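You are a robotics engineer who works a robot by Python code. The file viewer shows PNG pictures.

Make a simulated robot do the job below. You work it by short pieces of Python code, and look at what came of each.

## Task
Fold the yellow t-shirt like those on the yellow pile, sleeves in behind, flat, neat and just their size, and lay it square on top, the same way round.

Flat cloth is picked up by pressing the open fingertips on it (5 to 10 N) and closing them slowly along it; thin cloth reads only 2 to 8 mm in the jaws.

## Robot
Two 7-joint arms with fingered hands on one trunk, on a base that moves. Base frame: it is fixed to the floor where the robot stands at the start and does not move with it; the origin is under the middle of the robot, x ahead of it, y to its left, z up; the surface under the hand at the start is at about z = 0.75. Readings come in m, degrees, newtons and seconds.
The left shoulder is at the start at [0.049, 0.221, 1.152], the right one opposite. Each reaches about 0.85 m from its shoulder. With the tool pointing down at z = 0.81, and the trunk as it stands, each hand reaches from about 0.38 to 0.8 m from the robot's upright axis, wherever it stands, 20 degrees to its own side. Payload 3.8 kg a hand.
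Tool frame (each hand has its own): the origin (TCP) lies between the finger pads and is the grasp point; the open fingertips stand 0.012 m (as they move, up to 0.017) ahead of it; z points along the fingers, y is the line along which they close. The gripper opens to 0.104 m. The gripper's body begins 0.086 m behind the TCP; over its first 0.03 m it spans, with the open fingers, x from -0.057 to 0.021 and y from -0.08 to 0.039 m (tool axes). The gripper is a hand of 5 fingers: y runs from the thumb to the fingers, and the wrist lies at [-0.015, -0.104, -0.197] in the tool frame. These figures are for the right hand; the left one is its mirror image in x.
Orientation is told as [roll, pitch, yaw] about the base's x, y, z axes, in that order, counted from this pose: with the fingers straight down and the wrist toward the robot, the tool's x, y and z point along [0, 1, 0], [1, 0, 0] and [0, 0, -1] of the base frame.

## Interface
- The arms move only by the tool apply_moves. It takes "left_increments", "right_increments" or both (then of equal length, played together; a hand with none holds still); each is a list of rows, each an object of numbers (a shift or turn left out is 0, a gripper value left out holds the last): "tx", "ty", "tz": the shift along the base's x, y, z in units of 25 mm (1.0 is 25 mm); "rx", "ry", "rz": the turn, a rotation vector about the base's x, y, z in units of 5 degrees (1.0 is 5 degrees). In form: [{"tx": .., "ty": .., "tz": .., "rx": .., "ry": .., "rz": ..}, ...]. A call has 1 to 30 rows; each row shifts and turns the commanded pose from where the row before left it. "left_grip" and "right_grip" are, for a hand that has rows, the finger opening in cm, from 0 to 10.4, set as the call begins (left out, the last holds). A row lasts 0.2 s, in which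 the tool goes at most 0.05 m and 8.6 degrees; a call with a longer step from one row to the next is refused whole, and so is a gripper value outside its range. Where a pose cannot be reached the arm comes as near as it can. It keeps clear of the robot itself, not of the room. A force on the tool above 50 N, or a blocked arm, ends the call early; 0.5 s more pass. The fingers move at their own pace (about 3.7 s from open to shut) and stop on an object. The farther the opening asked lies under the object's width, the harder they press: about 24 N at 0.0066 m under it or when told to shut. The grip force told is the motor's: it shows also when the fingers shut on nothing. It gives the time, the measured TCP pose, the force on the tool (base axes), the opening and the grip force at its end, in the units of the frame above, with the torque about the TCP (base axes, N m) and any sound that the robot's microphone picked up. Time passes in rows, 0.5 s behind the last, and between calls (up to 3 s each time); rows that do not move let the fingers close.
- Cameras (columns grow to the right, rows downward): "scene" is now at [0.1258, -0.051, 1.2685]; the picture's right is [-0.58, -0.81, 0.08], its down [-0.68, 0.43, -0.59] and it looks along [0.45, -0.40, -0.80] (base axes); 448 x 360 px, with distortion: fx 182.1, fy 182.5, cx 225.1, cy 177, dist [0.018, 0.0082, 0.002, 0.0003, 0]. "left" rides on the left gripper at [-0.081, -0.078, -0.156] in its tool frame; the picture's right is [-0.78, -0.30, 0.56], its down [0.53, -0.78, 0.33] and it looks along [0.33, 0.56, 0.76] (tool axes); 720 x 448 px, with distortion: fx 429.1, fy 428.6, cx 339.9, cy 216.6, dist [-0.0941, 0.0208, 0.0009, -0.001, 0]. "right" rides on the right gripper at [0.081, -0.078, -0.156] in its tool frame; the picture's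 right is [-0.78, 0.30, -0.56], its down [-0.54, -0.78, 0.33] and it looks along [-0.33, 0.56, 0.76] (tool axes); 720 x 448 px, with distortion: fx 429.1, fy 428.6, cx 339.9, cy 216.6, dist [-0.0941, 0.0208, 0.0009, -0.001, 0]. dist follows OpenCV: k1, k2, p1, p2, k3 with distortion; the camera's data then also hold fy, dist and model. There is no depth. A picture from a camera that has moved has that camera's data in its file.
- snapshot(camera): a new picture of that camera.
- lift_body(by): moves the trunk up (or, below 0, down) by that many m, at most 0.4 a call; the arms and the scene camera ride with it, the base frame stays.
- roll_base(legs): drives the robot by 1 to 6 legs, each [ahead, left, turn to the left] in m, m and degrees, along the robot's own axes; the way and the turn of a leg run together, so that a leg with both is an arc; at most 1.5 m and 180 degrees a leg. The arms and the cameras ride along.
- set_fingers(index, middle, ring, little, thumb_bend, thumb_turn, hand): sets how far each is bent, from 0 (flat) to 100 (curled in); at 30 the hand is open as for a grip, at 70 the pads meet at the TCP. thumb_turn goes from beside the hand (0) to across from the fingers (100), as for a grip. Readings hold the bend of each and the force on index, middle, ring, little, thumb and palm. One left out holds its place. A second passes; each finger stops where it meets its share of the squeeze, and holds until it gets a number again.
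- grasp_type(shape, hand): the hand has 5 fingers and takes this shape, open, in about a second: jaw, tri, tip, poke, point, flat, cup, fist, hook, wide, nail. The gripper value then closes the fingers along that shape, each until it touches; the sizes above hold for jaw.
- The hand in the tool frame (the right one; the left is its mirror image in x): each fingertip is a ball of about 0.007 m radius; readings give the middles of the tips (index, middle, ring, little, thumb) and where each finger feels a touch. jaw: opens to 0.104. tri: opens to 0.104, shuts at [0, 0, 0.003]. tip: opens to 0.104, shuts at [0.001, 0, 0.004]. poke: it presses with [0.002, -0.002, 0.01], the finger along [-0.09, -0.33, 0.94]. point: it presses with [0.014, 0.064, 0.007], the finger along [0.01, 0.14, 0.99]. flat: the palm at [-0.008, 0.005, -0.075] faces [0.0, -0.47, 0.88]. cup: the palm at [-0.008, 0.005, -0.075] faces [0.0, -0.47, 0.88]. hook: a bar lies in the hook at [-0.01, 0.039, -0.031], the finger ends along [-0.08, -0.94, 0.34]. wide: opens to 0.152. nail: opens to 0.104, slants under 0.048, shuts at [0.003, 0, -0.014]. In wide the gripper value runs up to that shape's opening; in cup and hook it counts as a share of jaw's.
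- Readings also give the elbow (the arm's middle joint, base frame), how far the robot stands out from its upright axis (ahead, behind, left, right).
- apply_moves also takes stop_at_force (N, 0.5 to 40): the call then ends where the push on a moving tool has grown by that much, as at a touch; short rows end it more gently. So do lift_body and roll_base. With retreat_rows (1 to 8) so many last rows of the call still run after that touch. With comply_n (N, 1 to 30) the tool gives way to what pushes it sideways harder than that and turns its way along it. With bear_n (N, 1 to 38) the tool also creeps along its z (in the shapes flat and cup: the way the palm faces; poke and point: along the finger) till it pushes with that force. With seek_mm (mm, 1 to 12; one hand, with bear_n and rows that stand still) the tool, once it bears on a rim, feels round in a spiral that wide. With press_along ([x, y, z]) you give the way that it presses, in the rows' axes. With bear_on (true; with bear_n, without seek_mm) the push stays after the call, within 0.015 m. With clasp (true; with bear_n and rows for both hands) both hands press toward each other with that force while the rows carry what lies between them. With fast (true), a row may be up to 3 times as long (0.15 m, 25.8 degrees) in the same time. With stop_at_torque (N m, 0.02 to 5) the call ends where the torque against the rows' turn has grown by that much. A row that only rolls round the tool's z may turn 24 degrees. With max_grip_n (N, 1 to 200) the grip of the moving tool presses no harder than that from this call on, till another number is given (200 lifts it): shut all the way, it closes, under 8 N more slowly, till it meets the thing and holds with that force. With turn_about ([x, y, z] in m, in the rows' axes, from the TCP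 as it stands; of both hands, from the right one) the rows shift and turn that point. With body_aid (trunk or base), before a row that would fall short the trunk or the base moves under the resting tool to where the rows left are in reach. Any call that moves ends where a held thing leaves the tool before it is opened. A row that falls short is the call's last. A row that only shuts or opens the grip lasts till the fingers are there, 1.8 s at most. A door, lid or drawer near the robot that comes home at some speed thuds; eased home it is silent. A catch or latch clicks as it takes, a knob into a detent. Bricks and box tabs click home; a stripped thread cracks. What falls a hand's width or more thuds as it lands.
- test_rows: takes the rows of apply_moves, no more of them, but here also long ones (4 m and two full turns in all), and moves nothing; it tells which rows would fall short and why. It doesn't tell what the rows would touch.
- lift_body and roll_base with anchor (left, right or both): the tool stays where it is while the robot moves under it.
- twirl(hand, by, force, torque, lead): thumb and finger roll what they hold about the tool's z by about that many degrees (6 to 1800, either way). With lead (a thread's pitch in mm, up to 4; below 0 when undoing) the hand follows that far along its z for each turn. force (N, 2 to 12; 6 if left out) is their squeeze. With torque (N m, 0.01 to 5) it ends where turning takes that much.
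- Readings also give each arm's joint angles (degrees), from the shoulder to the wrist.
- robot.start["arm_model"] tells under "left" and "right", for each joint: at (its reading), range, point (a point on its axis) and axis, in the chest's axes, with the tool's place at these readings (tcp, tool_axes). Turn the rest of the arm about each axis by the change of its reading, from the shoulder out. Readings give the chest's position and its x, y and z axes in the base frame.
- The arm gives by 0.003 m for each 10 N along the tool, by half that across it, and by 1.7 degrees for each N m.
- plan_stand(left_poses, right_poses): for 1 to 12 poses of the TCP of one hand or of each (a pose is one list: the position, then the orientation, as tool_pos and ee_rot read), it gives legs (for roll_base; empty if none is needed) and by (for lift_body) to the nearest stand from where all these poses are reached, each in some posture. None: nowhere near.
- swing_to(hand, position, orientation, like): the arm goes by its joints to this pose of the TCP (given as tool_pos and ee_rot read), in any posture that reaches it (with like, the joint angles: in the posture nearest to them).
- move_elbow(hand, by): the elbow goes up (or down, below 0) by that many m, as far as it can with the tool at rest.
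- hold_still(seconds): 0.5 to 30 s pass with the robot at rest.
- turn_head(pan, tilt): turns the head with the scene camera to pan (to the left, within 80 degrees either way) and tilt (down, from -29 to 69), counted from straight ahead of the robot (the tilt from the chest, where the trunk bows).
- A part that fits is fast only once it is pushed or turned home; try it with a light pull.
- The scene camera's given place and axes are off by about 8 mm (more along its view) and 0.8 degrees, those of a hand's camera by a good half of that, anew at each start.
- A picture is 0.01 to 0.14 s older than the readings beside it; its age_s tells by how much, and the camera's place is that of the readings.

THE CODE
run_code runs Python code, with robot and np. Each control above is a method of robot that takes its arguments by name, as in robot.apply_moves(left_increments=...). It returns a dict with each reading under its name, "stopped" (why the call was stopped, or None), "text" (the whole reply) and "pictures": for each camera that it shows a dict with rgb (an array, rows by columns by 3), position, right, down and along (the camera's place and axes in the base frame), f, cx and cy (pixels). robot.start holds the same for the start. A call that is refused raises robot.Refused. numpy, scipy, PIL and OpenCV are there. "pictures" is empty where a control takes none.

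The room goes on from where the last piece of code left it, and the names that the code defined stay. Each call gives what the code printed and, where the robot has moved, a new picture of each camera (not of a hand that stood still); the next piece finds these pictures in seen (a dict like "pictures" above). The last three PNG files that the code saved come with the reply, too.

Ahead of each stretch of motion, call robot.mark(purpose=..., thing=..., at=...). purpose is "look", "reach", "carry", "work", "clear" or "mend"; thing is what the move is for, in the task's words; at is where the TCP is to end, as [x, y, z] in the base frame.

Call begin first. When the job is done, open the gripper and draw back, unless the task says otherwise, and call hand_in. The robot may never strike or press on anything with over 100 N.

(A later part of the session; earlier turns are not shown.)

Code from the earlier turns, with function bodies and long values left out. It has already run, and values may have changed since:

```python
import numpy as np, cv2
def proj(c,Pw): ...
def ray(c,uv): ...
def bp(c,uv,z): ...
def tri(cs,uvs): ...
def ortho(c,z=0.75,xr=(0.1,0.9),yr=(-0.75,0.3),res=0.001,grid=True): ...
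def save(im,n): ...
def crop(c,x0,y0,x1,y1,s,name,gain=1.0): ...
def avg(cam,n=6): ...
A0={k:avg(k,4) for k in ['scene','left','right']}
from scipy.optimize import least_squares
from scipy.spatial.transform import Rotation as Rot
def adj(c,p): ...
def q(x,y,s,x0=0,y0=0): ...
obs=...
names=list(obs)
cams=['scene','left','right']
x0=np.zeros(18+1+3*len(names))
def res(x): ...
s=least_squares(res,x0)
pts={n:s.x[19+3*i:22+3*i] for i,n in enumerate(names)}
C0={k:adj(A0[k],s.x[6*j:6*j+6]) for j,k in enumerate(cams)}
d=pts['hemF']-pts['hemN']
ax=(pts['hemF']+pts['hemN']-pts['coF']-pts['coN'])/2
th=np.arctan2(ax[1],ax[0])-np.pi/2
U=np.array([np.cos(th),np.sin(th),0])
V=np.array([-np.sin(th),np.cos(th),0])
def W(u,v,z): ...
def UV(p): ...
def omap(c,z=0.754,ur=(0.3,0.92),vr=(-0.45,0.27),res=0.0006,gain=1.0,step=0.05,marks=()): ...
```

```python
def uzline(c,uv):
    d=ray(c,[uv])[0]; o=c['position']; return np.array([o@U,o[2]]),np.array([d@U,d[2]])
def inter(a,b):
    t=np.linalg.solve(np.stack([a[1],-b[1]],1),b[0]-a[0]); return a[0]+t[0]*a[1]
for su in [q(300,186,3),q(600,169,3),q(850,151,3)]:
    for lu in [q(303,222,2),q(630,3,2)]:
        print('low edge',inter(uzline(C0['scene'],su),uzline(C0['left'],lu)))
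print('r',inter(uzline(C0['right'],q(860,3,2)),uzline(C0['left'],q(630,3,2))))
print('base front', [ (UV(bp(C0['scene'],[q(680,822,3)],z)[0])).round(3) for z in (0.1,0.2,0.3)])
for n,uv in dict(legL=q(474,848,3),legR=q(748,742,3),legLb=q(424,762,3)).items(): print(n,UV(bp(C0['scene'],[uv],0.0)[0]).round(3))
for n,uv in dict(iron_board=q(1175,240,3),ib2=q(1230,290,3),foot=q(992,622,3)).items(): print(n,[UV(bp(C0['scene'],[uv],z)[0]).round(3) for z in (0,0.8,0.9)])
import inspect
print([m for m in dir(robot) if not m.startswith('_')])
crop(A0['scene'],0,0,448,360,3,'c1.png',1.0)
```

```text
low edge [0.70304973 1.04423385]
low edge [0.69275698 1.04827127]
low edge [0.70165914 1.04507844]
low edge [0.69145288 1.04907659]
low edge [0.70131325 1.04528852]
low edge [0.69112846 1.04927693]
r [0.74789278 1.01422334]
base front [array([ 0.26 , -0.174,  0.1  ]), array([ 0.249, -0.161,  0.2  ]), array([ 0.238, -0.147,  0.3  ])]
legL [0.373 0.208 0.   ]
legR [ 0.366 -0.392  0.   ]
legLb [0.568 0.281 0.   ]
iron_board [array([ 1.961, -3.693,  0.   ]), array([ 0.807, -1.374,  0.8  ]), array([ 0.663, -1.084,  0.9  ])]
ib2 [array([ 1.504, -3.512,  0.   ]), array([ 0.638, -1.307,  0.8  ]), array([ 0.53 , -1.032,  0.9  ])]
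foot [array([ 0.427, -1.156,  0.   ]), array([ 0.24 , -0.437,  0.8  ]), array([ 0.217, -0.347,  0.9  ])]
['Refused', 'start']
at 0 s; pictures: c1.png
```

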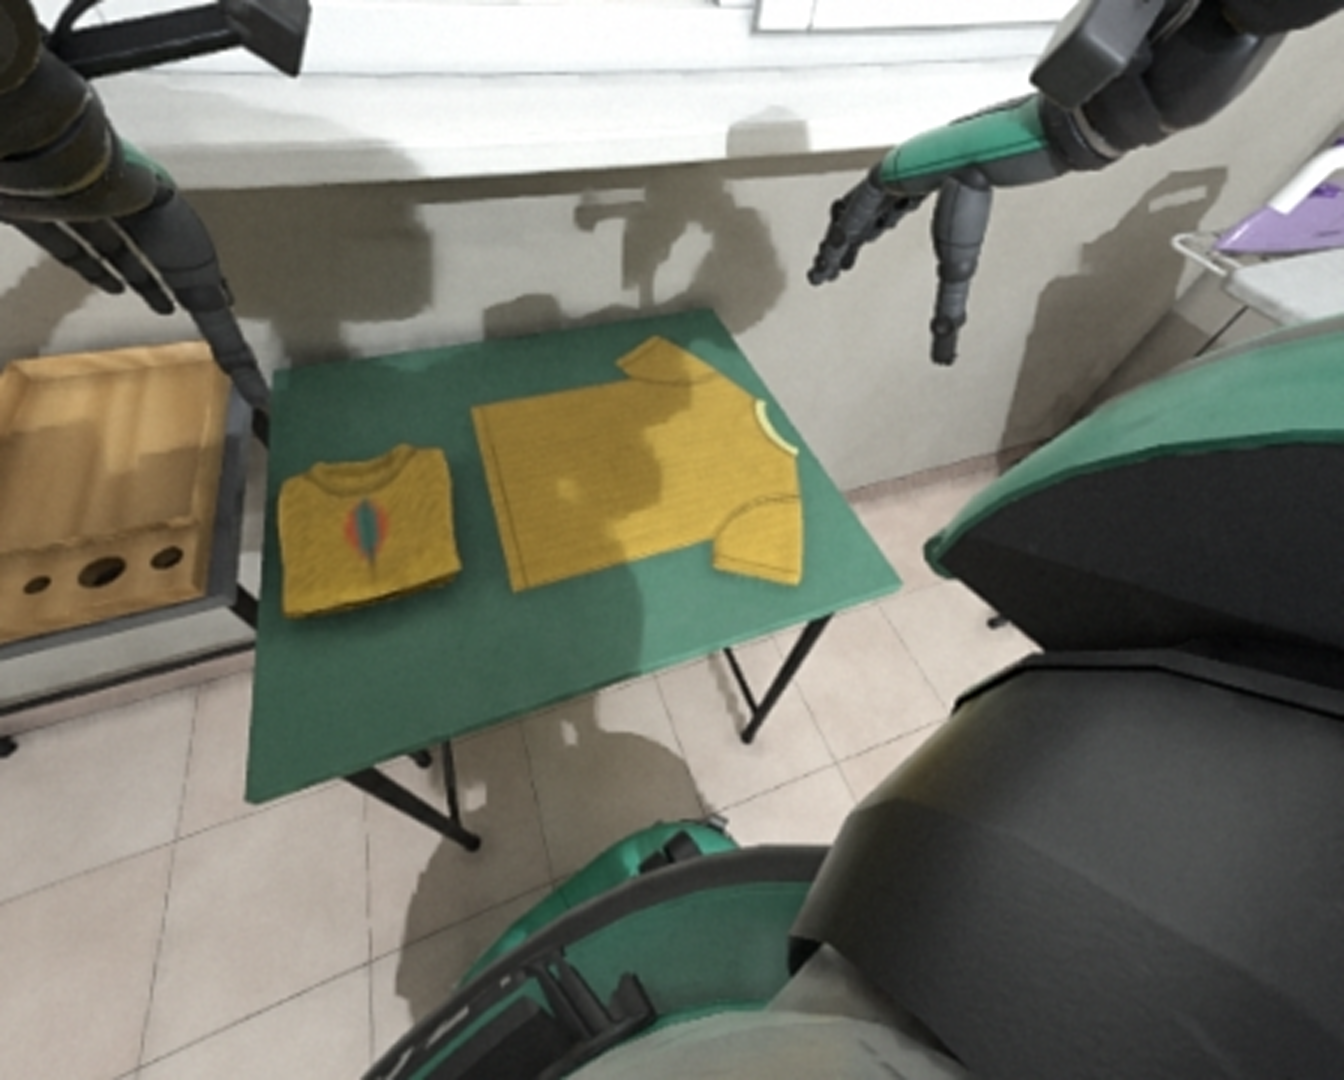

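```python
print('sill r/l',inter(uzline(C0['right'],q(908,3,2)),uzline(C0['left'],q(630,3,2))))
print('wall foot',UV(bp(C0['scene'],[q(880,500,3)],0.0)[0]), UV(bp(C0['right'],[q(640,675,2)],0.0)[0]))
R0=np.array([[0,1,0],[1,0,0],[0,0,-1.]]).T
TH=np.degrees(th)
def Rrpy(e): return Rot.from_euler('xyz',e,degrees=True).as_matrix()@R0
def rpy(R): return Rot.from_matrix(R@R0.T).as_euler('xyz',degrees=True)
def Rt(yaw=0,ru=0,rv=0):
    """tool down, yaw in table axes, then turned about U by ru and about V by rv"""
    return Rot.from_rotvec(V*np.radians(rv)).as_matrix()@Rot.from_rotvec(U*np.radians(ru)).as_matrix()@Rrpy([0,0,TH+yaw])
def pose6(p,R): return [float(a) for a in list(p)+list(rpy(R))]
Lp=[pose6(W(0.46,-0.025,0.765),Rt()),pose6(W(0.57,-0.025,0.775),Rt(rv=30)),pose6(W(0.735,-0.025,0.765),Rt()),pose6(W(0.625,-0.025,0.775),Rt(rv=-30))]
Rp=[pose6(W(0.375,-0.29,0.765),Rt()),pose6(W(0.65,-0.29,0.775),Rt(rv=30)),pose6(W(0.82,-0.29,0.765),Rt()),pose6(W(0.545,-0.29,0.775),Rt(rv=-30))]
print(Rt(rv=30)[:,2]@U)
r=robot.plan_stand(left_poses=Lp,right_poses=Rp); print(r['text'])
r=robot.plan_stand(left_poses=Lp[:2],right_poses=Rp[:2]); print(r['text'])
r=robot.plan_stand(left_poses=Lp[2:],right_poses=Rp[2:]); print(r['text'])
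```

```text
sill r/l [0.66064861 1.0680991 ]
wall foot [ 0.88791165 -1.10441527  0.        ] [ 0.90245574 -0.73703134  0.        ]
-0.4999999999999999
legs: None
by: None
legs: [[0.0, -0.225, 0.0], [0.0, 0.0, -15.0]]
by: 0.0
legs: [[0.075, -0.15, 0.0]]
by: 0.0
at 0 s; pictures: scene
```

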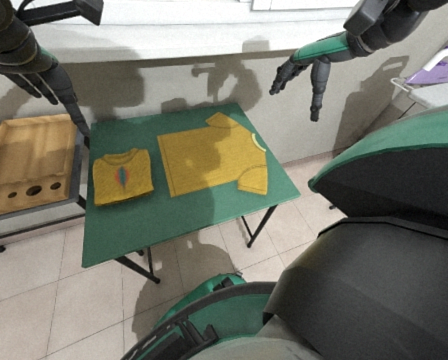

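```python
from scipy.spatial.transform import Slerp
last=robot.start
def cur(h): return np.array(last[h+'_tool_pos'],float),Rrpy(last[h+'_ee_rot'])
def rows_from(p0,R0_,path):
    rows=[]
    for p,R in path:
        d=(p-p0)/0.025; rv=np.degrees(Rot.from_matrix(R@R0_.T).as_rotvec())/5
        rows.append(dict(tx=float(d[0]),ty=float(d[1]),tz=float(d[2]),rx=float(rv[0]),ry=float(rv[1]),rz=float(rv[2])))
        p0,R0_=p,R
    return rows
def as_if(stand,path,dz=0):
    """poses as they would lie relative to the robot if it stood at stand=(u,v,heading in table axes)"""
    x,y,hd=last['robot x, y, heading']
    Rz=Rot.from_euler('z',hd-(TH+stand[2]),degrees=True).as_matrix(); o=W(stand[0],stand[1],dz)
    return [(Rz@(p-o)+np.array([x,y,0]),Rz@R) for p,R in path]
def test(L=None,R=None,stand=None,dz=0):
    kw={}
    for h,pa in (('left',L),('right',R)):
        if pa is not None:
            if stand is not None: pa=as_if(stand,pa,dz)
            kw[h+'_increments']=rows_from(*cur(h),pa)
    return robot.test_rows(**kw)
Ln=[(W(0.46,-0.025,0.85),Rt()),(W(0.46,-0.025,0.765),Rt()),(W(0.515,-0.025,0.81),Rt(rv=10)),(W(0.57,-0.025,0.77),Rt(rv=25))]
Rn=[(W(0.375,-0.29,0.85),Rt()),(W(0.375,-0.29,0.765),Rt()),(W(0.515,-0.29,0.88),Rt(rv=10)),(W(0.65,-0.29,0.77),Rt(rv=25))]
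Lf=[(W(0.735,-0.025,0.80),Rt()),(W(0.735,-0.025,0.765),Rt()),(W(0.68,-0.025,0.81),Rt(rv=-15)),(W(0.625,-0.025,0.77),Rt(rv=-40))]
Rf=[(W(0.82,-0.29,0.80),Rt()),(W(0.82,-0.29,0.765),Rt()),(W(0.68,-0.29,0.86),Rt(rv=-15)),(W(0.545,-0.29,0.77),Rt(rv=-40))]
for u0 in (0.03,0.06,0.09,0.12):
    r=test(Ln+Lf,Rn+Rf,stand=(u0,-0.17,0)); print(u0,r['text'],'\n')
```

```text
0.03 right hand would fall short: row 1, 2, 3, 5, 6 (row 1: joint 4 at its end (1 is at the shoulder); short by 0.308 m and 0.0 degrees; another posture of the arm reaches the last pose; with body_aid the robot looks for a place from which the rows are in reach)
left fingertips at the last pose, as now bent (base frame): [[0.643, 0.134, 0.805], [0.644, 0.151, 0.805], [0.643, 0.169, 0.809], [0.628, 0.184, 0.821], [0.553, 0.141, 0.731]]
right fingertips at the last pose, as now bent (base frame): [[0.562, -0.118, 0.805], [0.563, -0.135, 0.805], [0.561, -0.152, 0.808], [0.547, -0.167, 0.822], [0.472, -0.124, 0.731]] 

0.06 right hand would fall short: row 1, 2, 3, 5, 6 (row 1: joint 4 at its end (1 is at the shoulder); short by 0.311 m and 0.0 degrees; another posture of the arm reaches the last pose; with body_aid the robot looks for a place from which the rows are in reach)
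left fingertips at the last pose, as now bent (base frame): [[0.613, 0.135, 0.805], [0.614, 0.152, 0.805], [0.613, 0.169, 0.809], [0.598, 0.184, 0.821], [0.523, 0.141, 0.731]]
right fingertips at the last pose, as now bent (base frame): [[0.532, -0.118, 0.805], [0.533, -0.135, 0.805], [0.531, -0.152, 0.808], [0.517, -0.167, 0.822], [0.442, -0.124, 0.731]] 

0.09 right hand would fall short: row 1, 2, 3, 4 (row 1: joint 4 at its end (1 is at the shoulder); short by 0.316 m and 0.0 degrees; another posture of the arm reaches the last pose; with body_aid the robot looks for a place from which the rows are in reach)
left fingertips at the last pose, as now bent (base frame): [[0.583, 0.135, 0.805], [0.584, 0.152, 0.805], [0.583, 0.169, 0.809], [0.568, 0.184, 0.821], [0.493, 0.141, 0.731]]
right fingertips at the last pose, as now bent (base frame): [[0.502, -0.118, 0.805], [0.503, -0.135, 0.805], [0.501, -0.152, 0.808], [0.487, -0.167, 0.822], [0.412, -0.124, 0.731]] 

0.12 left hand would fall short: row 1, 2 (row 1: joint 4 at its end (1 is at the shoulder); short by 0.049 m and 0.0 degrees; another posture of the arm reaches the last pose; with body_aid the robot looks for a place from which the rows are in reach)
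right hand would fall short: row 1, 2, 3, 4 (row 1: joint 4 at its end (1 is at the shoulder); short by 0.322 m and 0.0 degrees; another posture of the arm reaches the last pose; with body_aid the robot looks for a place from which the rows are in reach)
left fingertips at the last pose, as now bent (base frame): [[0.553, 0.135, 0.805], [0.554, 0.152, 0.805], [0.553, 0.169, 0.809], [0.538, 0.184, 0.821], [0.463, 0.141, 0.731]]
right fingertips at the last pose, as now bent (base frame): [[0.472, -0.118, 0.805], [0.473, -0.135, 0.805], [0.471, -0.152, 0.808], [0.457, -0.167, 0.822], [0.382, -0.124, 0.731]]
at 0 s; pictures: scene
```

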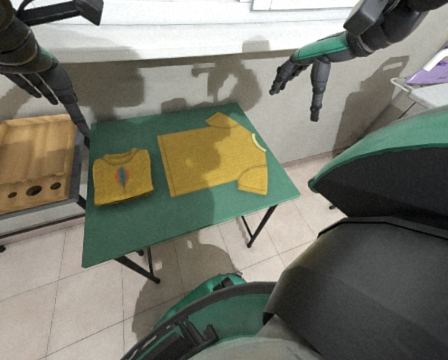

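```python
def short(r): return '\n'.join(l for l in r['text'].split('\n') if 'fingertips' not in l)
for u0,v0 in ((0.075,-0.17),(0.09,-0.17),(0.11,-0.17),(0.08,-0.12),(0.1,-0.12)):
    r=test([(W(0.62,-0.025,0.9),Rt())]+Lf+Ln,[(W(0.65,-0.29,0.9),Rt())]+Rf+Rn,stand=(u0,v0,0)); print(u0,v0,short(r),'\n')
AM=robot.start['arm_model']
def fk(h,qd,st=None):
    st=st or last
    m=AM[h]; T=np.eye(4); ptsj=[]
    for a0,a,p,ax in zip(m['at'],qd,m['point'],m['axis']):
        p=np.array(p);ax=np.array(ax);ax=ax/np.linalg.norm(ax)
        ptsj.append(T[:3,:3]@p+T[:3,3])
        R=Rot.from_rotvec(ax*np.radians(a-a0)).as_matrix(); M=np.eye(4);M[:3,:3]=R;M[:3,3]=p-R@p; T=T@M
    Cx=np.array(st['chest axes']).T; cp=np.array(st['chest position'])
    tcp=cp+Cx@(T[:3,:3]@np.array(m['tcp'])+T[:3,3]); R=Cx@T[:3,:3]@np.array(m['tool_axes']).T
    return tcp,R,[cp+Cx@p for p in ptsj]
for h in ('left','right'):
    t,R,pj=fk(h,last[h+'_joint angles']); print(t,rpy(R)); print(np.round(pj,3)); print([ (R.T@(p-t)).round(3) for p in pj[4:]])
```

```text
0.075 -0.17 right hand would fall short: row 3, 6, 7 (row 3: the arm is stretched; short by 0.011 m and 0.0 degrees; another posture of the arm reaches the last pose; with body_aid the robot looks for a place from which the rows are in reach) 

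0.09 -0.17 right hand would fall short: row 6, 7, 8 (row 6: joint 4 at its end (1 is at the shoulder); short by 0.083 m and 18.0 degrees; another posture of the arm reaches the last pose; with body_aid the robot looks for a place from which the rows are in reach) 

0.11 -0.17 left hand would fall short: row 6 (row 6: joint 4 at its end (1 is at the shoulder); short by 0.031 m and 7.0 degrees; another posture of the arm reaches the last pose; with body_aid the robot looks for a place from which the rows are in reach)
right hand would fall short: row 6, 7, 8 (row 6: joint 4 at its end (1 is at the shoulder); short by 0.095 m and 20.0 degrees; another posture of the arm reaches the last pose; with body_aid the robot looks for a place from which the rows are in reach) 

0.08 -0.12 right hand would fall short: row 6, 7, 8 (row 6: joint 4 at its end (1 is at the shoulder); short by 0.089 m and 19.0 degrees; another posture of the arm reaches the last pose; with body_aid the robot looks for a place from which the rows are in reach) 

0.1 -0.12 right hand would fall short: row 6, 7, 8 (row 6: joint 4 at its end (1 is at the shoulder); short by 0.101 m and 22.0 degrees; another posture of the arm reaches the last pose; with body_aid the robot looks for a place from which the rows are in reach) 

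[ 0.53941662 -0.01142222  1.02557713] [ 0.03338046  0.51822766 -0.18506309]
[[0.049 0.152 1.152]
 [0.049 0.221 1.152]
 [0.13  0.251 1.139]
 [0.33  0.297 1.117]
 [0.384 0.207 1.149]
 [0.437 0.004 1.224]
 [0.469 0.004 1.18 ]]
[array([ 0.218, -0.157, -0.122]), array([ 0.015, -0.105, -0.197]), array([ 0.015, -0.071, -0.153])]
[ 0.3234476  -0.40314359  1.05505992] [-0.36137347 -0.14589303 -0.13771152]
[[ 4.900e-02 -1.520e-01  1.152e+00]
 [ 4.900e-02 -2.210e-01  1.152e+00]
 [-5.000e-03 -2.760e-01  1.194e+00]
 [-1.070e-01 -4.200e-01  1.301e+00]
 [ 1.000e-03 -4.360e-01  1.295e+00]
 [ 2.180e-01 -4.170e-01  1.252e+00]
 [ 2.520e-01 -4.170e-01  1.208e+00]]
[array([-0.035, -0.322, -0.241]), array([-0.015, -0.104, -0.197]), array([-0.015, -0.071, -0.153])]
at 0 s; pictures: scene
```

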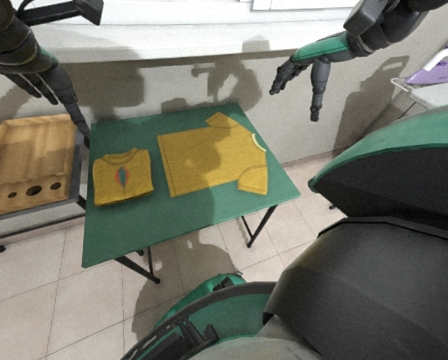

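```python
for u0,v0 in ((0.0,-0.15),(-0.02,-0.15),(0.0,-0.12),(0.0,-0.18)):
    L=[(W(0.50,-0.08,0.96),Rt()),(W(0.48,-0.04,0.9),Rt())]+Ln
    R=[(W(u0+0.43,v0-0.30,0.96),Rt()),(W(0.42,-0.33,0.88),Rt())]+[(W(0.38,-0.29,0.81),Rt())]+Rn[1:]
    r=test(L,R,stand=(u0,v0,0)); print(u0,v0,short(r),'\n')
print(r.keys())
```

```text
0.0 -0.15 every row is in reach 

-0.02 -0.15 right hand would fall short: row 6 (row 6: the arm is stretched; short by 0.009 m and 1.0 degrees; the last pose is in reach with the trunk moved by -0.1 m; with body_aid the robot looks for a place from which the rows are in reach) 

0.0 -0.12 every row is in reach 

0.0 -0.18 every row is in reach 

dict_keys(['stopped', 'text', 'every row is in reach', 'left fingertips at the last pose, as now bent (base frame)', 'right fingertips at the last pose, as now bent (base frame)', 'pictures'])
at 0 s; pictures: scene
```

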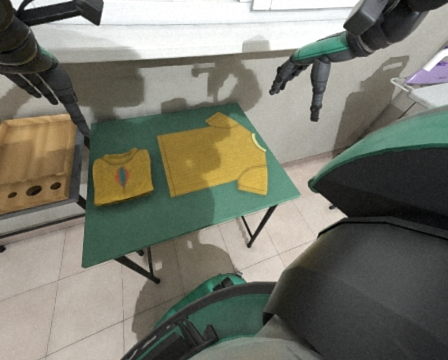

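```python
def show(r,keys=('tool_pos','ee_rot','force','opening','grasp_force','finger forces')):
    global last
    last=r
    print('t',r['time'],'stopped',r['stopped'])
    for h in ('left','right'):
        if h+'_tool_pos' not in r: continue
        e=r[h+'_ee_rot']
        print(h,'uvz',UV(np.array(r[h+'_tool_pos'])).round(4),'rot',e,'F',r[h+'_force'],'open',r[h+'_opening'],'gf',r[h+'_grasp_force'],'ff',r.get(h+'_finger forces'))
    for k in r:
        if 'sound' in k or 'heard' in k: print(k,r[k])
robot.mark(purpose='reach',thing='yellow t-shirt',at=[float(a) for a in W(0.32,-0.57,1.055)])
r=robot.roll_base(legs=[[-0.024,-0.166,-14.7]]); show(r); print(r['robot x, y, heading'])
r=robot.turn_head(pan=4,tilt=47); show(r); print(r['text'])
```

```text
t 2.1 stopped None
left uvz [ 0.5368 -0.1769  1.0251] rot [0.2, 0.6, -14.7] F [0.1, 0.0, 0.1] open 0.1037 gf 0.0 ff [0.0, 0.0, 0.0, 0.0, 0.0, 0.0]
right uvz [ 0.324  -0.5705  1.0543] rot [-0.4, -0.1, -14.6] F [0.2, -0.1, -0.1] open 0.1037 gf 0.1 ff [0.0, 0.1, 0.1, 0.0, 0.0, 0.1]
[-0.0388, -0.1614, -14.4]
t 3.6 stopped None
left uvz [ 0.5372 -0.175   1.025 ] rot [0.1, 0.6, -14.7] F [-0.2, 0.0, 0.0] open 0.1037 gf 0.1 ff [0.1, 0.0, 0.0, 0.1, 0.0, 0.0]
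right uvz [ 0.3246 -0.5689  1.0547] rot [-0.4, -0.1, -14.6] F [0.0, 0.1, -0.1] open 0.1037 gf 0.0 ff [0.1, 0.1, 0.0, 0.1, 0.1, 0.1]
time: 3.6
left_tool_pos: [0.4742, -0.3072, 1.025]
left_ee_rot: [0.1, 0.6, -14.7]
left_force: [-0.2, 0.0, 0.0]
left_torque: [0.0, -0.03, 0.01]
left_opening: 0.1037
left_grasp_force: 0.1
left_shape: jaw
left_bend: [30.0, 30.0, 30.0, 30.0, 30.0, 97.0]
left_finger forces: [0.1, 0.0, 0.0, 0.1, 0.0, 0.0]
left_fingertips: [[-0.0064, 0.058, 0.0028], [0.0102, 0.0591, 0.0038], [0.028, 0.0603, 0.0004], [0.0433, 0.0575, -0.0187], [0.0009, -0.0596, 0.0021]]
left_joint angles: [88.5, 20.3, -68.1, 98.6, 48.3, -97.4, 66.7]
left_elbow: [0.349, 0.043, 1.117]
right_tool_pos: [0.1675, -0.6332, 1.0547]
right_ee_rot: [-0.4, -0.1, -14.6]
right_force: [0.0, 0.1, -0.1]
right_torque: [-0.01, 0.01, 0.01]
right_opening: 0.1037
right_grasp_force: 0.0
right_shape: jaw
right_bend: [30.0, 30.0, 30.0, 30.0, 30.0, 97.0]
right_finger forces: [0.1, 0.1, 0.0, 0.1, 0.1, 0.1]
right_fingertips: [[0.0059, 0.0584, 0.0026], [-0.0112, 0.0583, 0.0042], [-0.0276, 0.0594, -0.0006], [-0.0432, 0.0567, -0.0194], [-0.0002, -0.059, 0.002]]
right_joint angles: [59.5, 141.5, -47.0, 138.4, 116.2, -41.9, 7.7]
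right_elbow: [-0.2541, -0.5411, 1.3011]
trunk travel left (down, up): [-0.23, 0.227]
robot x, y, heading: [-0.0387, -0.1611, -14.4]
stands out: [0.62, 0.35, 0.37, 0.49]
chest position: [-0.0358, -0.1642, 1.1569]
chest axes: [[0.9593, -0.2475, -0.1356], [0.2498, 0.9683, 0.0001], [0.1313, -0.034, 0.9908]]
head pan, tilt: [4.1, 47.1]
at 4 s; pictures: scene, right, left
```

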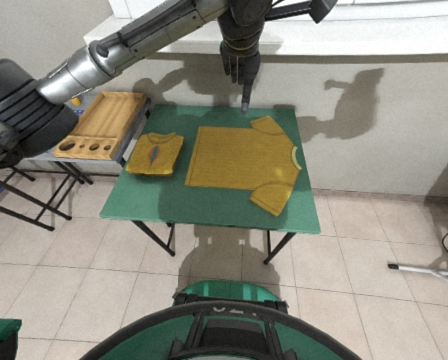

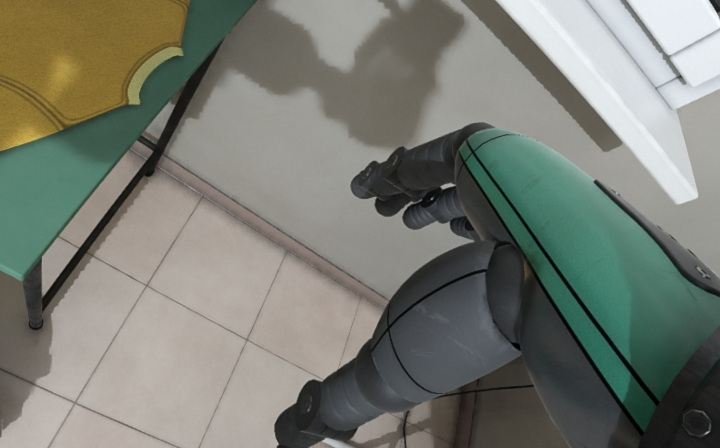

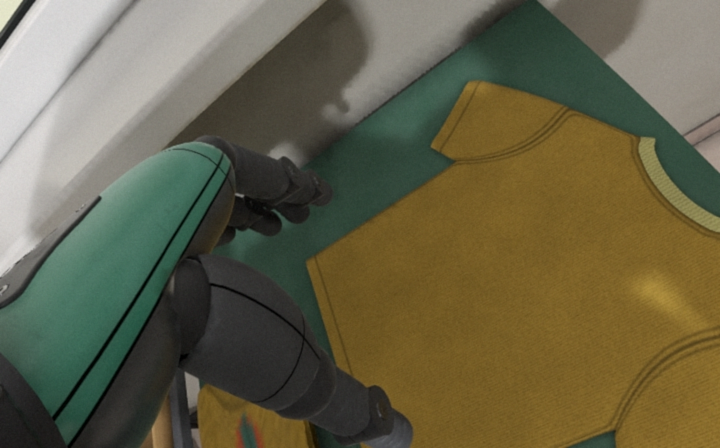

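```python
A1={k:avg(k,4) for k in ['scene','left','right']}
crop(A1['scene'],60,0,360,250,4,'c1.png',1.1)
crop(A1['left'],0,0,720,448,2,'c2.png',1.5)
crop(A1['right'],0,0,720,448,2,'c3.png',1.1)
```

```text
at 4 s; pictures: c1.png, c2.png, c3.png
```

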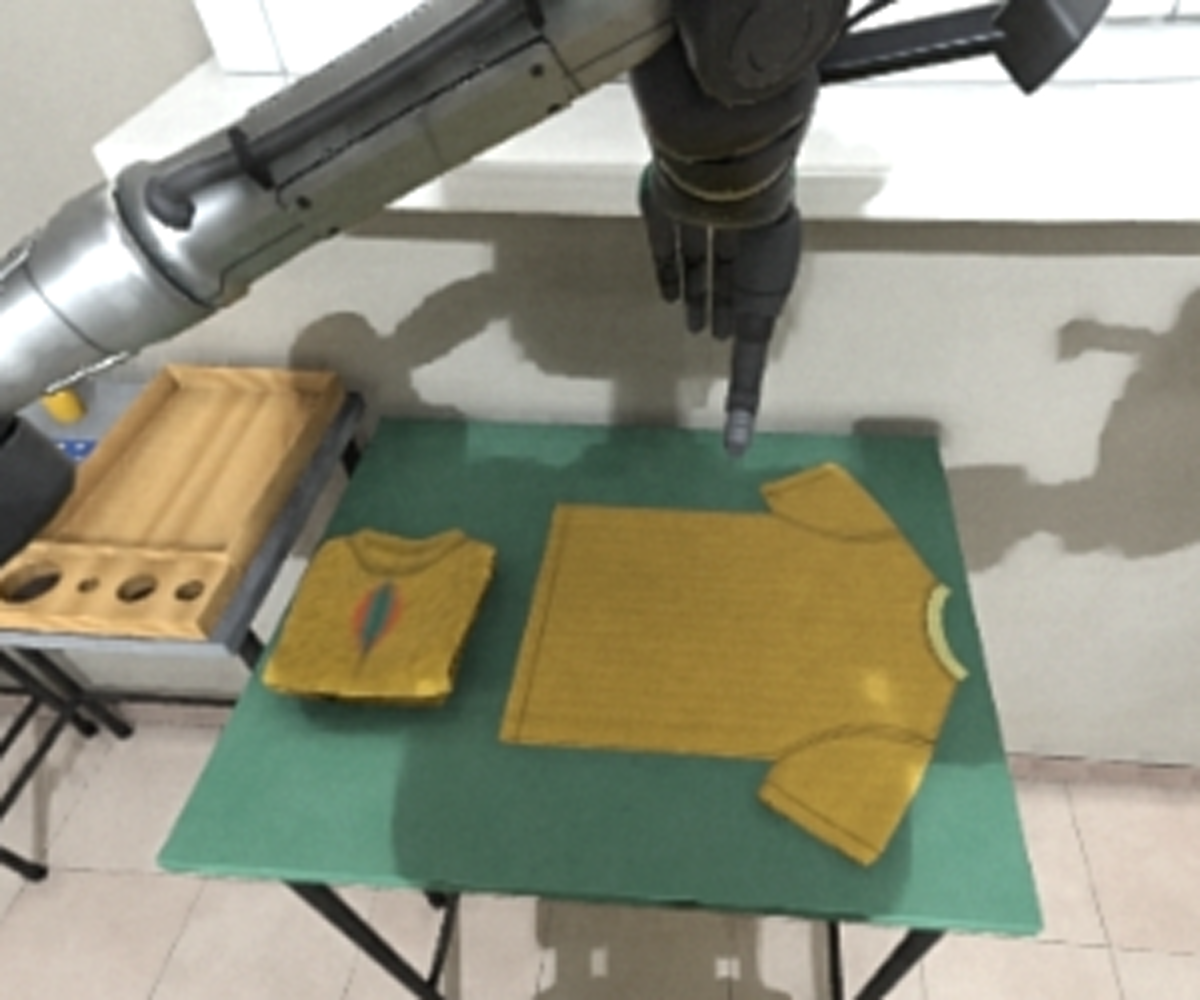

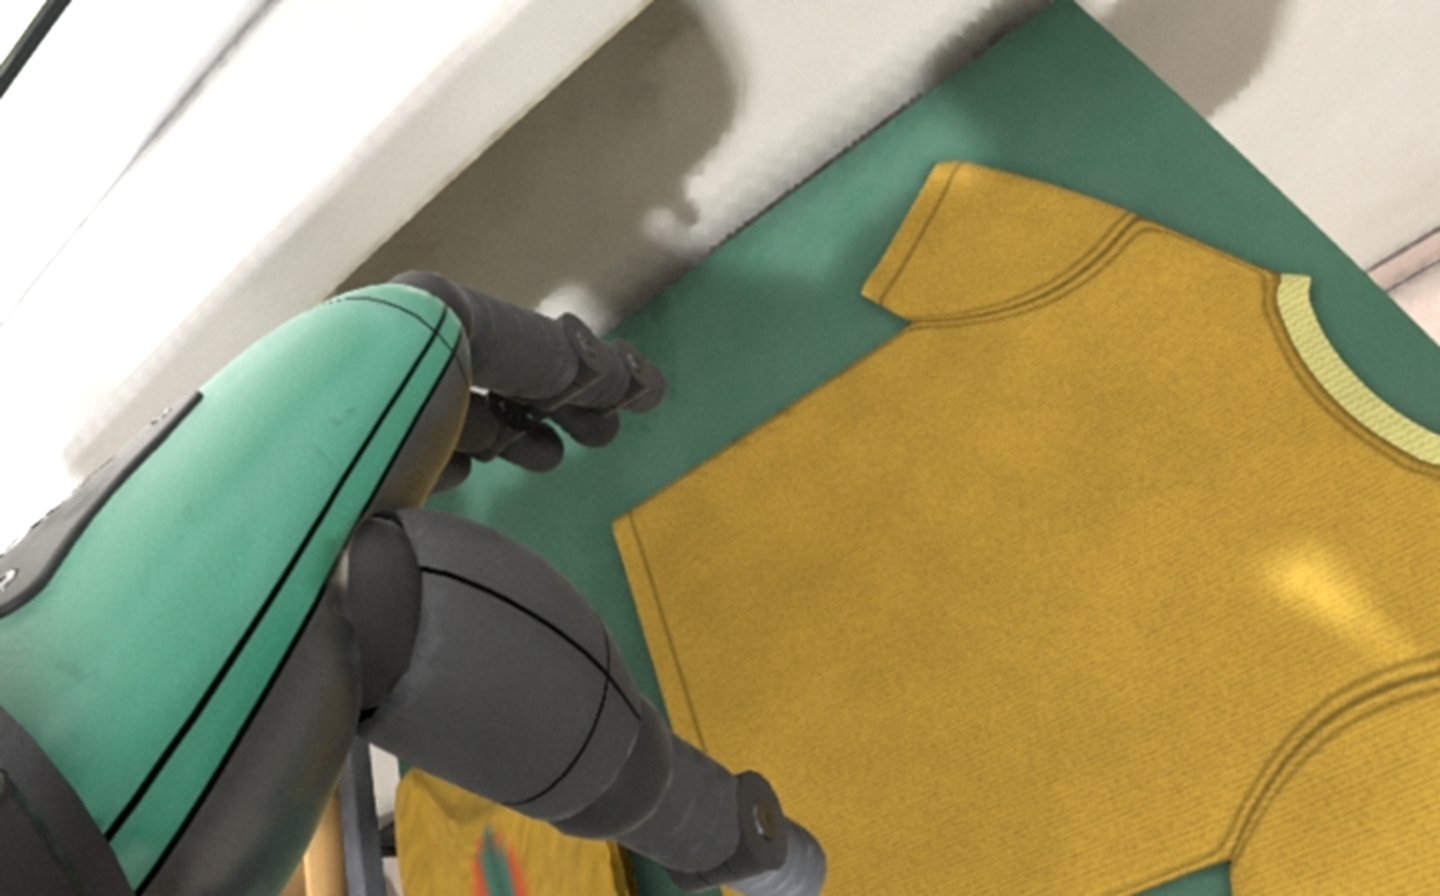

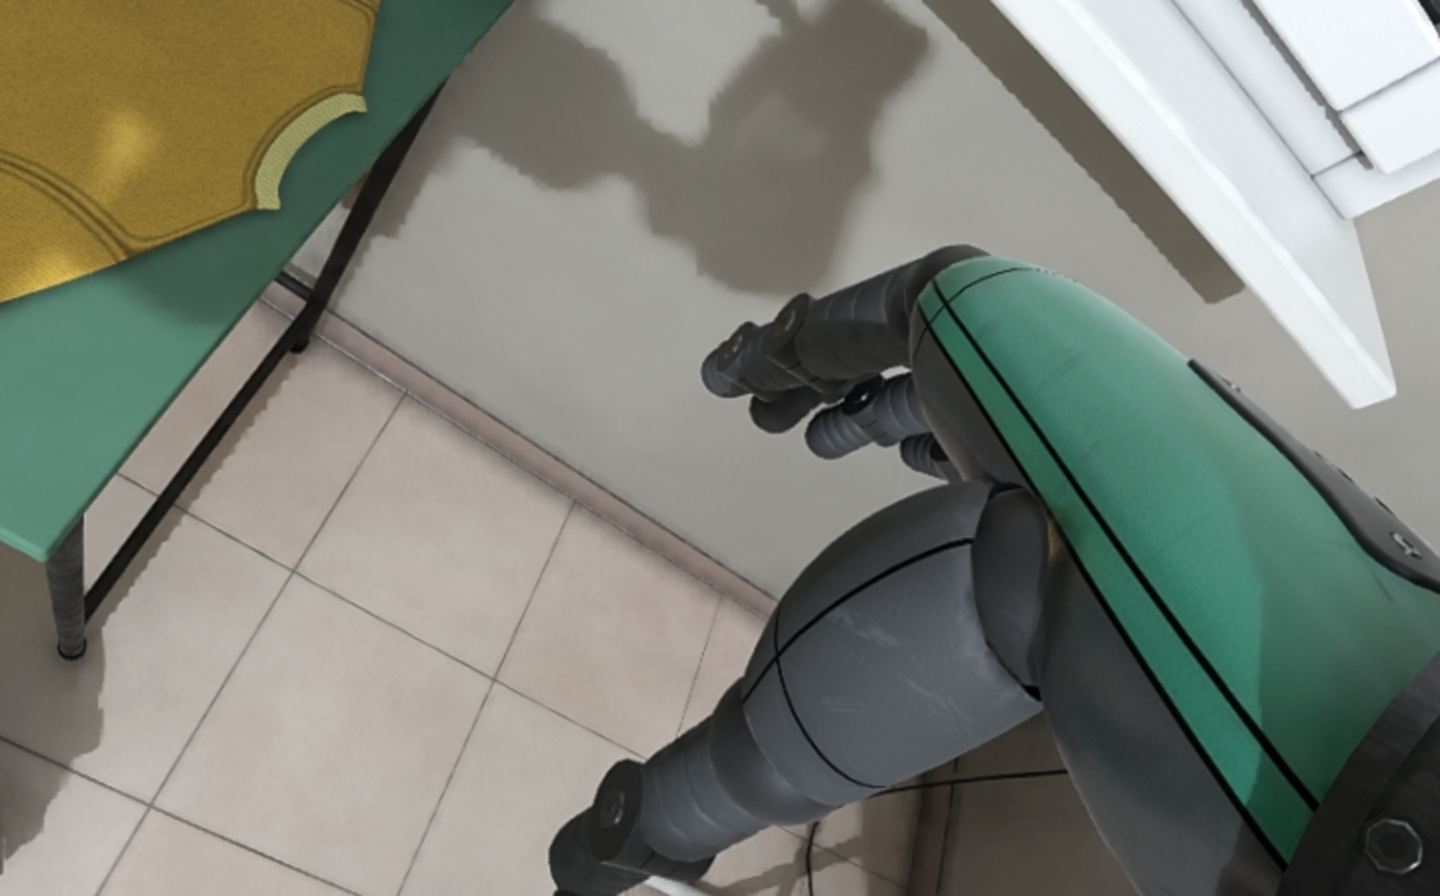

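```python
def adjm(c,p):
    B=np.stack([c['right'],c['down'],c['along']],1)
    return adj(c,np.concatenate([B@p[:3],B@p[3:6]]))
views={'scene':A0['scene'],'left':A0['left'],'right':A0['right'],'scene1':A1['scene'],'left1':A1['left'],'right1':A1['right']}
def add(n,v,uv,kind='f'):
    if n not in obs: obs[n]=({},kind)
    obs[n][0][v]=uv
for n,xy in dict(hemF=(555,505),hemN=(499,741),slNt=(871,867),slNb=(757,796),slFb=(760,488),slFt=(832,461),apF=(771,514),apN=(776,761),coF=(950,590),coN=(968,677),tFL=(381,418),pcL=(365,529),pcR=(456,529),pl1=(388,581),silL=(92,150)).items(): add(n,'scene1',q(*xy,4,60,0))
for n,xy in dict(hemF=(612,521),slFb=(861,292),apF=(910,323),coF=(1310,276),apN=(1230,860),pl1=(490,828)).items(): add(n,'left1',q(*xy,2))
for n,xy in dict(coF=(366,111),coN=(279,208)).items(): add(n,'right1',q(*xy,2))
add('silL','left',q(244,184,2))
add('tNR','right1',q(43,556,2),'t'); add('tNR','scene',q(902,583,3)); add('tNR','scene1',q(1043,927,4,60,0))
add('tNL','scene',q(247,796,3),'t'); add('tNL','scene1',q(159,860,4,60,0))
def bundle():
    global pts,MT
    names=list(obs); vn=list(views); nv=len(vn)
    x0=np.zeros(19+6*nv+3*len(names)); x0[18]=0.75; o=19+6*nv
    for i,n in enumerate(names):
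        k=list(obs[n][0]); x0[o+3*i:o+3+3*i]=tri([views[a] for a in k],[obs[n][0][a] for a in k])[0] if len(k)>1 else bp(views[k[0]],[obs[n][0][k[0]]],0.754)[0]
    def res(x):
        r=[];C={}
        for j,k in enumerate(cams):
            sp,sr=(0.006,0.5) if k=='scene' else (0.004,0.4)
            r+=list(x[6*j:6*j+3]/sp)+list(x[6*j+3:6*j+6]/np.radians(sr))
        for i,v in enumerate(vn):
            j=[v.startswith(k) for k in cams].index(True); e=x[19+6*i:25+6*i]
            C[v]=adj(adjm(views[v],x[6*j:6*j+6]),e); r+=list(e[:3]/0.002)+list(e[3:]/np.radians(0.2))
        r.append((x[18]-ZP[0])/ZP[1])
        for i,n in enumerate(names):
            p=x[o+3*i:o+3+3*i]
            for k,uv in obs[n][0].items(): r+=list((proj(C[k],p)-uv)/(0.5 if k.startswith('scene') else 0.8))
            if obs[n][1]=='c': r.append((p[2]-x[18]-0.002)/0.0005)
            if obs[n][1]=='t': r.append((p[2]-x[18])/0.0005)
        return np.array(r)
    s=least_squares(res,x0,loss='soft_l1'); print(s.cost,s.x[18]); print(s.x[:18].reshape(3,6).round(4)); print(s.x[19:o].reshape(-1,6).round(4))
    pts={n:s.x[o+3*i:o+3+3*i] for i,n in enumerate(names)}
    MT={k:s.x[6*j:6*j+6] for j,k in enumerate(cams)}
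    for n,p in pts.items(): print(n,UV(p).round(4))
ZP=(0.75,0.005)
bundle()
def cal(c,k): return adjm(c,MT[k])
for a,b in [(uzline(cal(A1['scene'],'scene'),q(850,220,4,60,0)),uzline(cal(A1['left'],'left'),q(640,10,2))),(uzline(cal(A1['right'],'right'),q(1352,408,2)),uzline(cal(A1['left'],'left'),q(640,10,2)))]: print(inter(a,b))
# sill top at the wall (u=0.9)
for c,uv in [(cal(A1['scene'],'scene'),q(215,58,4,60,0)),(cal(A1['right'],'right'),q(1355,218,2))]:
    o_,d_=uzline(c,uv); print('top at wall', [ (uu,round(o_[1]+d_[1]/d_[0]*(uu-o_[0]),3)) for uu in (0.88,0.9,0.92)])
for c,uv in [(cal(A1['right'],'right'),q(1396,393,2)),(cal(A1['right'],'right'),q(1352,408,2))]:
    o_,d_=uzline(c,uv); print('front', [ (uu,round(o_[1]+d_[1]/d_[0]*(uu-o_[0]),3)) for uu in (0.66,0.7,0.74,0.78)])
```

```text
20.32547570949825 0.7505692339416749
[[-0.0004  0.0045 -0.0053 -0.0074  0.0034  0.0037]
 [-0.0016 -0.0043 -0.0001 -0.0015 -0.0003 -0.0022]
 [-0.0042  0.001   0.0009 -0.0032 -0.0062  0.0022]]
[[ 0.0001  0.0002 -0.     -0.0005  0.0003  0.0006]
 [-0.      0.0001 -0.     -0.0005  0.0004  0.0014]
 [-0.0012 -0.0003 -0.      0.0003  0.0009  0.0017]
 [-0.0005 -0.0001  0.0001  0.0007  0.001  -0.0014]
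 [ 0.0007 -0.0004  0.0005  0.0002 -0.0004 -0.0007]
 [ 0.001   0.0005 -0.0007  0.0007 -0.0001 -0.0024]]
hemF [0.7451 0.0017 0.7526]
hemN [0.4471 0.003  0.7526]
slNt [ 0.3567 -0.2943  0.7526]
slNb [ 0.4082 -0.2118  0.7526]
slFb [ 0.7854 -0.2134  0.7527]
slFt [ 0.8352 -0.2962  0.7526]
apF [ 0.7465 -0.2283  0.7525]
apN [ 0.4435 -0.2278  0.7526]
coF [ 0.6444 -0.3969  0.7526]
coN [ 0.5441 -0.3972  0.7526]
tFL [0.8927 0.2351 0.7505]
pcL [0.6644 0.1751 0.7813]
pcR [0.665  0.082  0.7859]
pTR [0.6401 0.0419 0.7875]
pBR [0.478  0.0473 0.7759]
pBL [0.4727 0.2027 0.7829]
pl1 [0.5907 0.1282 0.785 ]
pl2 [0.5073 0.1268 0.7872]
silL [0.6955 0.2629 1.0735]
tNR [ 0.321  -0.4142  0.7504]
tNL [0.3285 0.2392 0.7506]
[0.68448222 1.05145287]
[0.67562298 1.05678479]
top at wall [(0.88, np.float64(1.075)), (0.9, np.float64(1.07)), (0.92, np.float64(1.065))]
top at wall [(0.88, np.float64(1.078)), (0.9, np.float64(1.074)), (0.92, np.float64(1.07))]
front [(0.66, np.float64(1.087)), (0.7, np.float64(1.076)), (0.74, np.float64(1.064)), (0.78, np.float64(1.053))]
front [(0.66, np.float64(1.062)), (0.7, np.float64(1.048)), (0.74, np.float64(1.034)), (0.78, np.float64(1.02))]
at 4 s; pictures: none, as the robot has not moved
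```

```python
from scipy.interpolate import CubicSpline, PchipInterpolator
def spline(h,wps,n,ease=True,ts=None):
    p0,Rc=cur(h); ps=np.array([p0]+[w[0] for w in wps]); Rs=[Rc]+[w[1] for w in wps]
    if ts is None:
        dl=np.linalg.norm(np.diff(ps,axis=0),axis=1)+np.array([0.1*np.linalg.norm(Rot.from_matrix(b@a.T).as_rotvec()) for a,b in zip(Rs[:-1],Rs[1:])])+1e-6
        ts=np.concatenate([[0],np.cumsum(dl)]); ts/=ts[-1]
    s=np.arange(1,n+1)/n
    if ease: s=0.5*s+0.5*(0.5-0.5*np.cos(np.pi*s))
    s=np.clip(s,0,1)
    P_=PchipInterpolator(ts,ps)(s); R_=Slerp(ts,Rot.from_matrix(np.array(Rs)))(s).as_matrix()
    return list(zip(P_,R_))
def run(L=None,R=None,lg=None,rg=None,check=True,**kw):
    k={}
    if L is not None: k['left_increments']=rows_from(*cur('left'),L)
    if R is not None: k['right_increments']=rows_from(*cur('right'),R)
    if check:
        t=robot.test_rows(**k)
        if 'every row is in reach' not in t['text']:
            print('NOT RUN:',short(t)); return None
    if lg is not None: k['left_grip']=lg
    if rg is not None: k['right_grip']=rg
    r=robot.apply_moves(**k,**kw); show(r); return r
def mark(purpose,p,thing='yellow t-shirt'): robot.mark(purpose=purpose,thing=thing,at=[float(a) for a in p])
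L=spline('left',[(W(0.50,-0.08,0.94),Rt()),(W(0.462,-0.025,0.80),Rt())],16)
R=spline('right',[(W(0.425,-0.47,0.96),Rt()),(W(0.415,-0.34,0.87),Rt()),(W(0.378,-0.29,0.80),Rt())],16)
mark('reach',R[-1][0])
r=run(L,R,3.0,3.0)
if r: print(r['left_fingertips'],r['right_fingertips'],r['left_joint angles'],r['right_joint angles'],r['left_elbow'],r['right_elbow'])
```

```text
t 7.8 stopped None
left uvz [ 0.4613 -0.0253  0.7997] rot [-0.2, 0.1, -14.9] F [-0.2, 0.1, 0.1] open 0.0293 gf 0.0 ff [0.1, 0.0, 0.0, 0.0, 0.1, 0.0]
right uvz [ 0.3776 -0.291   0.8008] rot [0.0, -0.2, -15.0] F [-0.1, 0.0, -0.2] open 0.0293 gf 0.0 ff [0.0, 0.0, 0.0, 0.1, 0.0, 0.0]
[[-0.0055, 0.0223, 0.0046], [0.0113, 0.0221, 0.0039], [0.027, 0.0233, -0.0001], [0.0444, 0.0248, -0.0121], [-0.0004, -0.0238, 0.0026]] [[0.0056, 0.0218, 0.0037], [-0.0103, 0.022, 0.0043], [-0.0267, 0.0232, -0.0004], [-0.0434, 0.0251, -0.0124], [-0.0004, -0.0228, 0.0027]] [59.3, 54.7, -77.2, 122.0, 26.5, -71.5, 72.9] [22.3, 49.5, -49.6, 137.0, 9.3, -84.7, 64.3] [0.2629, 0.216, 1.038] [-0.0371, -0.606, 0.957]
at 8 s; pictures: scene, right, left
```

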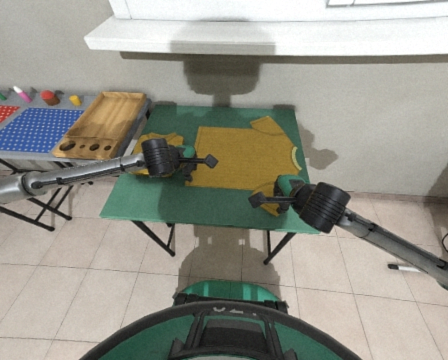

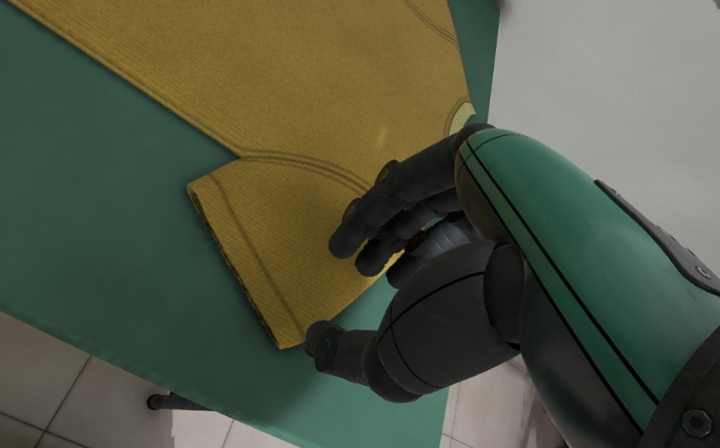

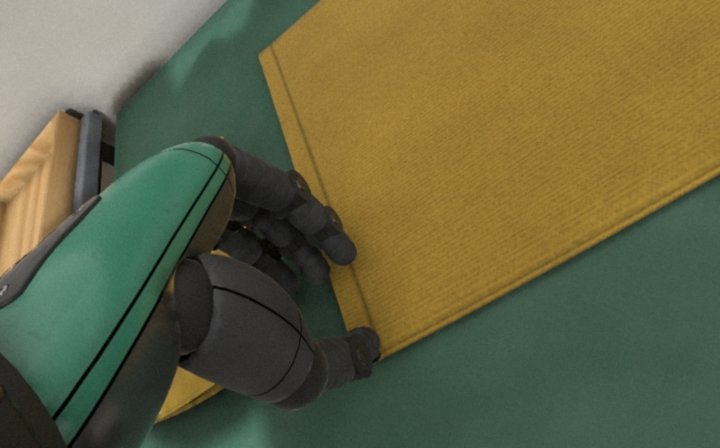

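```python
def tipsW(h,r=None):
    r=r or last; p=np.array(r[h+'_tool_pos']); R=Rrpy(r[h+'_ee_rot']); return p+np.array(r[h+'_fingertips'])@R.T
A2={k:avg(k,3) for k in ['left','right']}
def over(c,h,name,gain=1.6,s=2,drop=True,box=None):
    im=cv2.resize(np.clip(c['rgb']*gain,0,255).astype(np.uint8),None,fx=s,fy=s,interpolation=cv2.INTER_CUBIC)
    T=tipsW(h)
    for t in T:
        a=(proj(c,t)+0.5)*s-0.5; cv2.circle(im,tuple(int(x) for x in a),5,(255,0,0),1)
        if drop:
            b=(proj(c,np.array([t[0],t[1],0.753]))+0.5)*s-0.5; cv2.circle(im,tuple(int(x) for x in b),5,(0,0,255),2)
    if box: im=im[box[1]*s:box[3]*s,box[0]*s:box[2]*s]
    save(im,name)
over(cal(A2['left'],'left'),'left','c1.png',s=3,box=(200,130,600,448))
over(cal(A2['right'],'right'),'right','c2.png',s=3,box=(120,100,520,418))
a=omap(cal(A2['left'],'left'),z=0.753,ur=(0.33,0.6),vr=(-0.15,0.08),res=0.0004,gain=1.6,step=0.02,marks=UV(tipsW('left')))
b=omap(cal(A2['right'],'right'),z=0.753,ur=(0.33,0.6),vr=(-0.40,-0.17),res=0.0004,gain=1.6,step=0.02,marks=UV(tipsW('right')))
save(np.hstack([a,b]),'m1.png')
```

```text
at 8 s; pictures: c1.png, c2.png, m1.png
```

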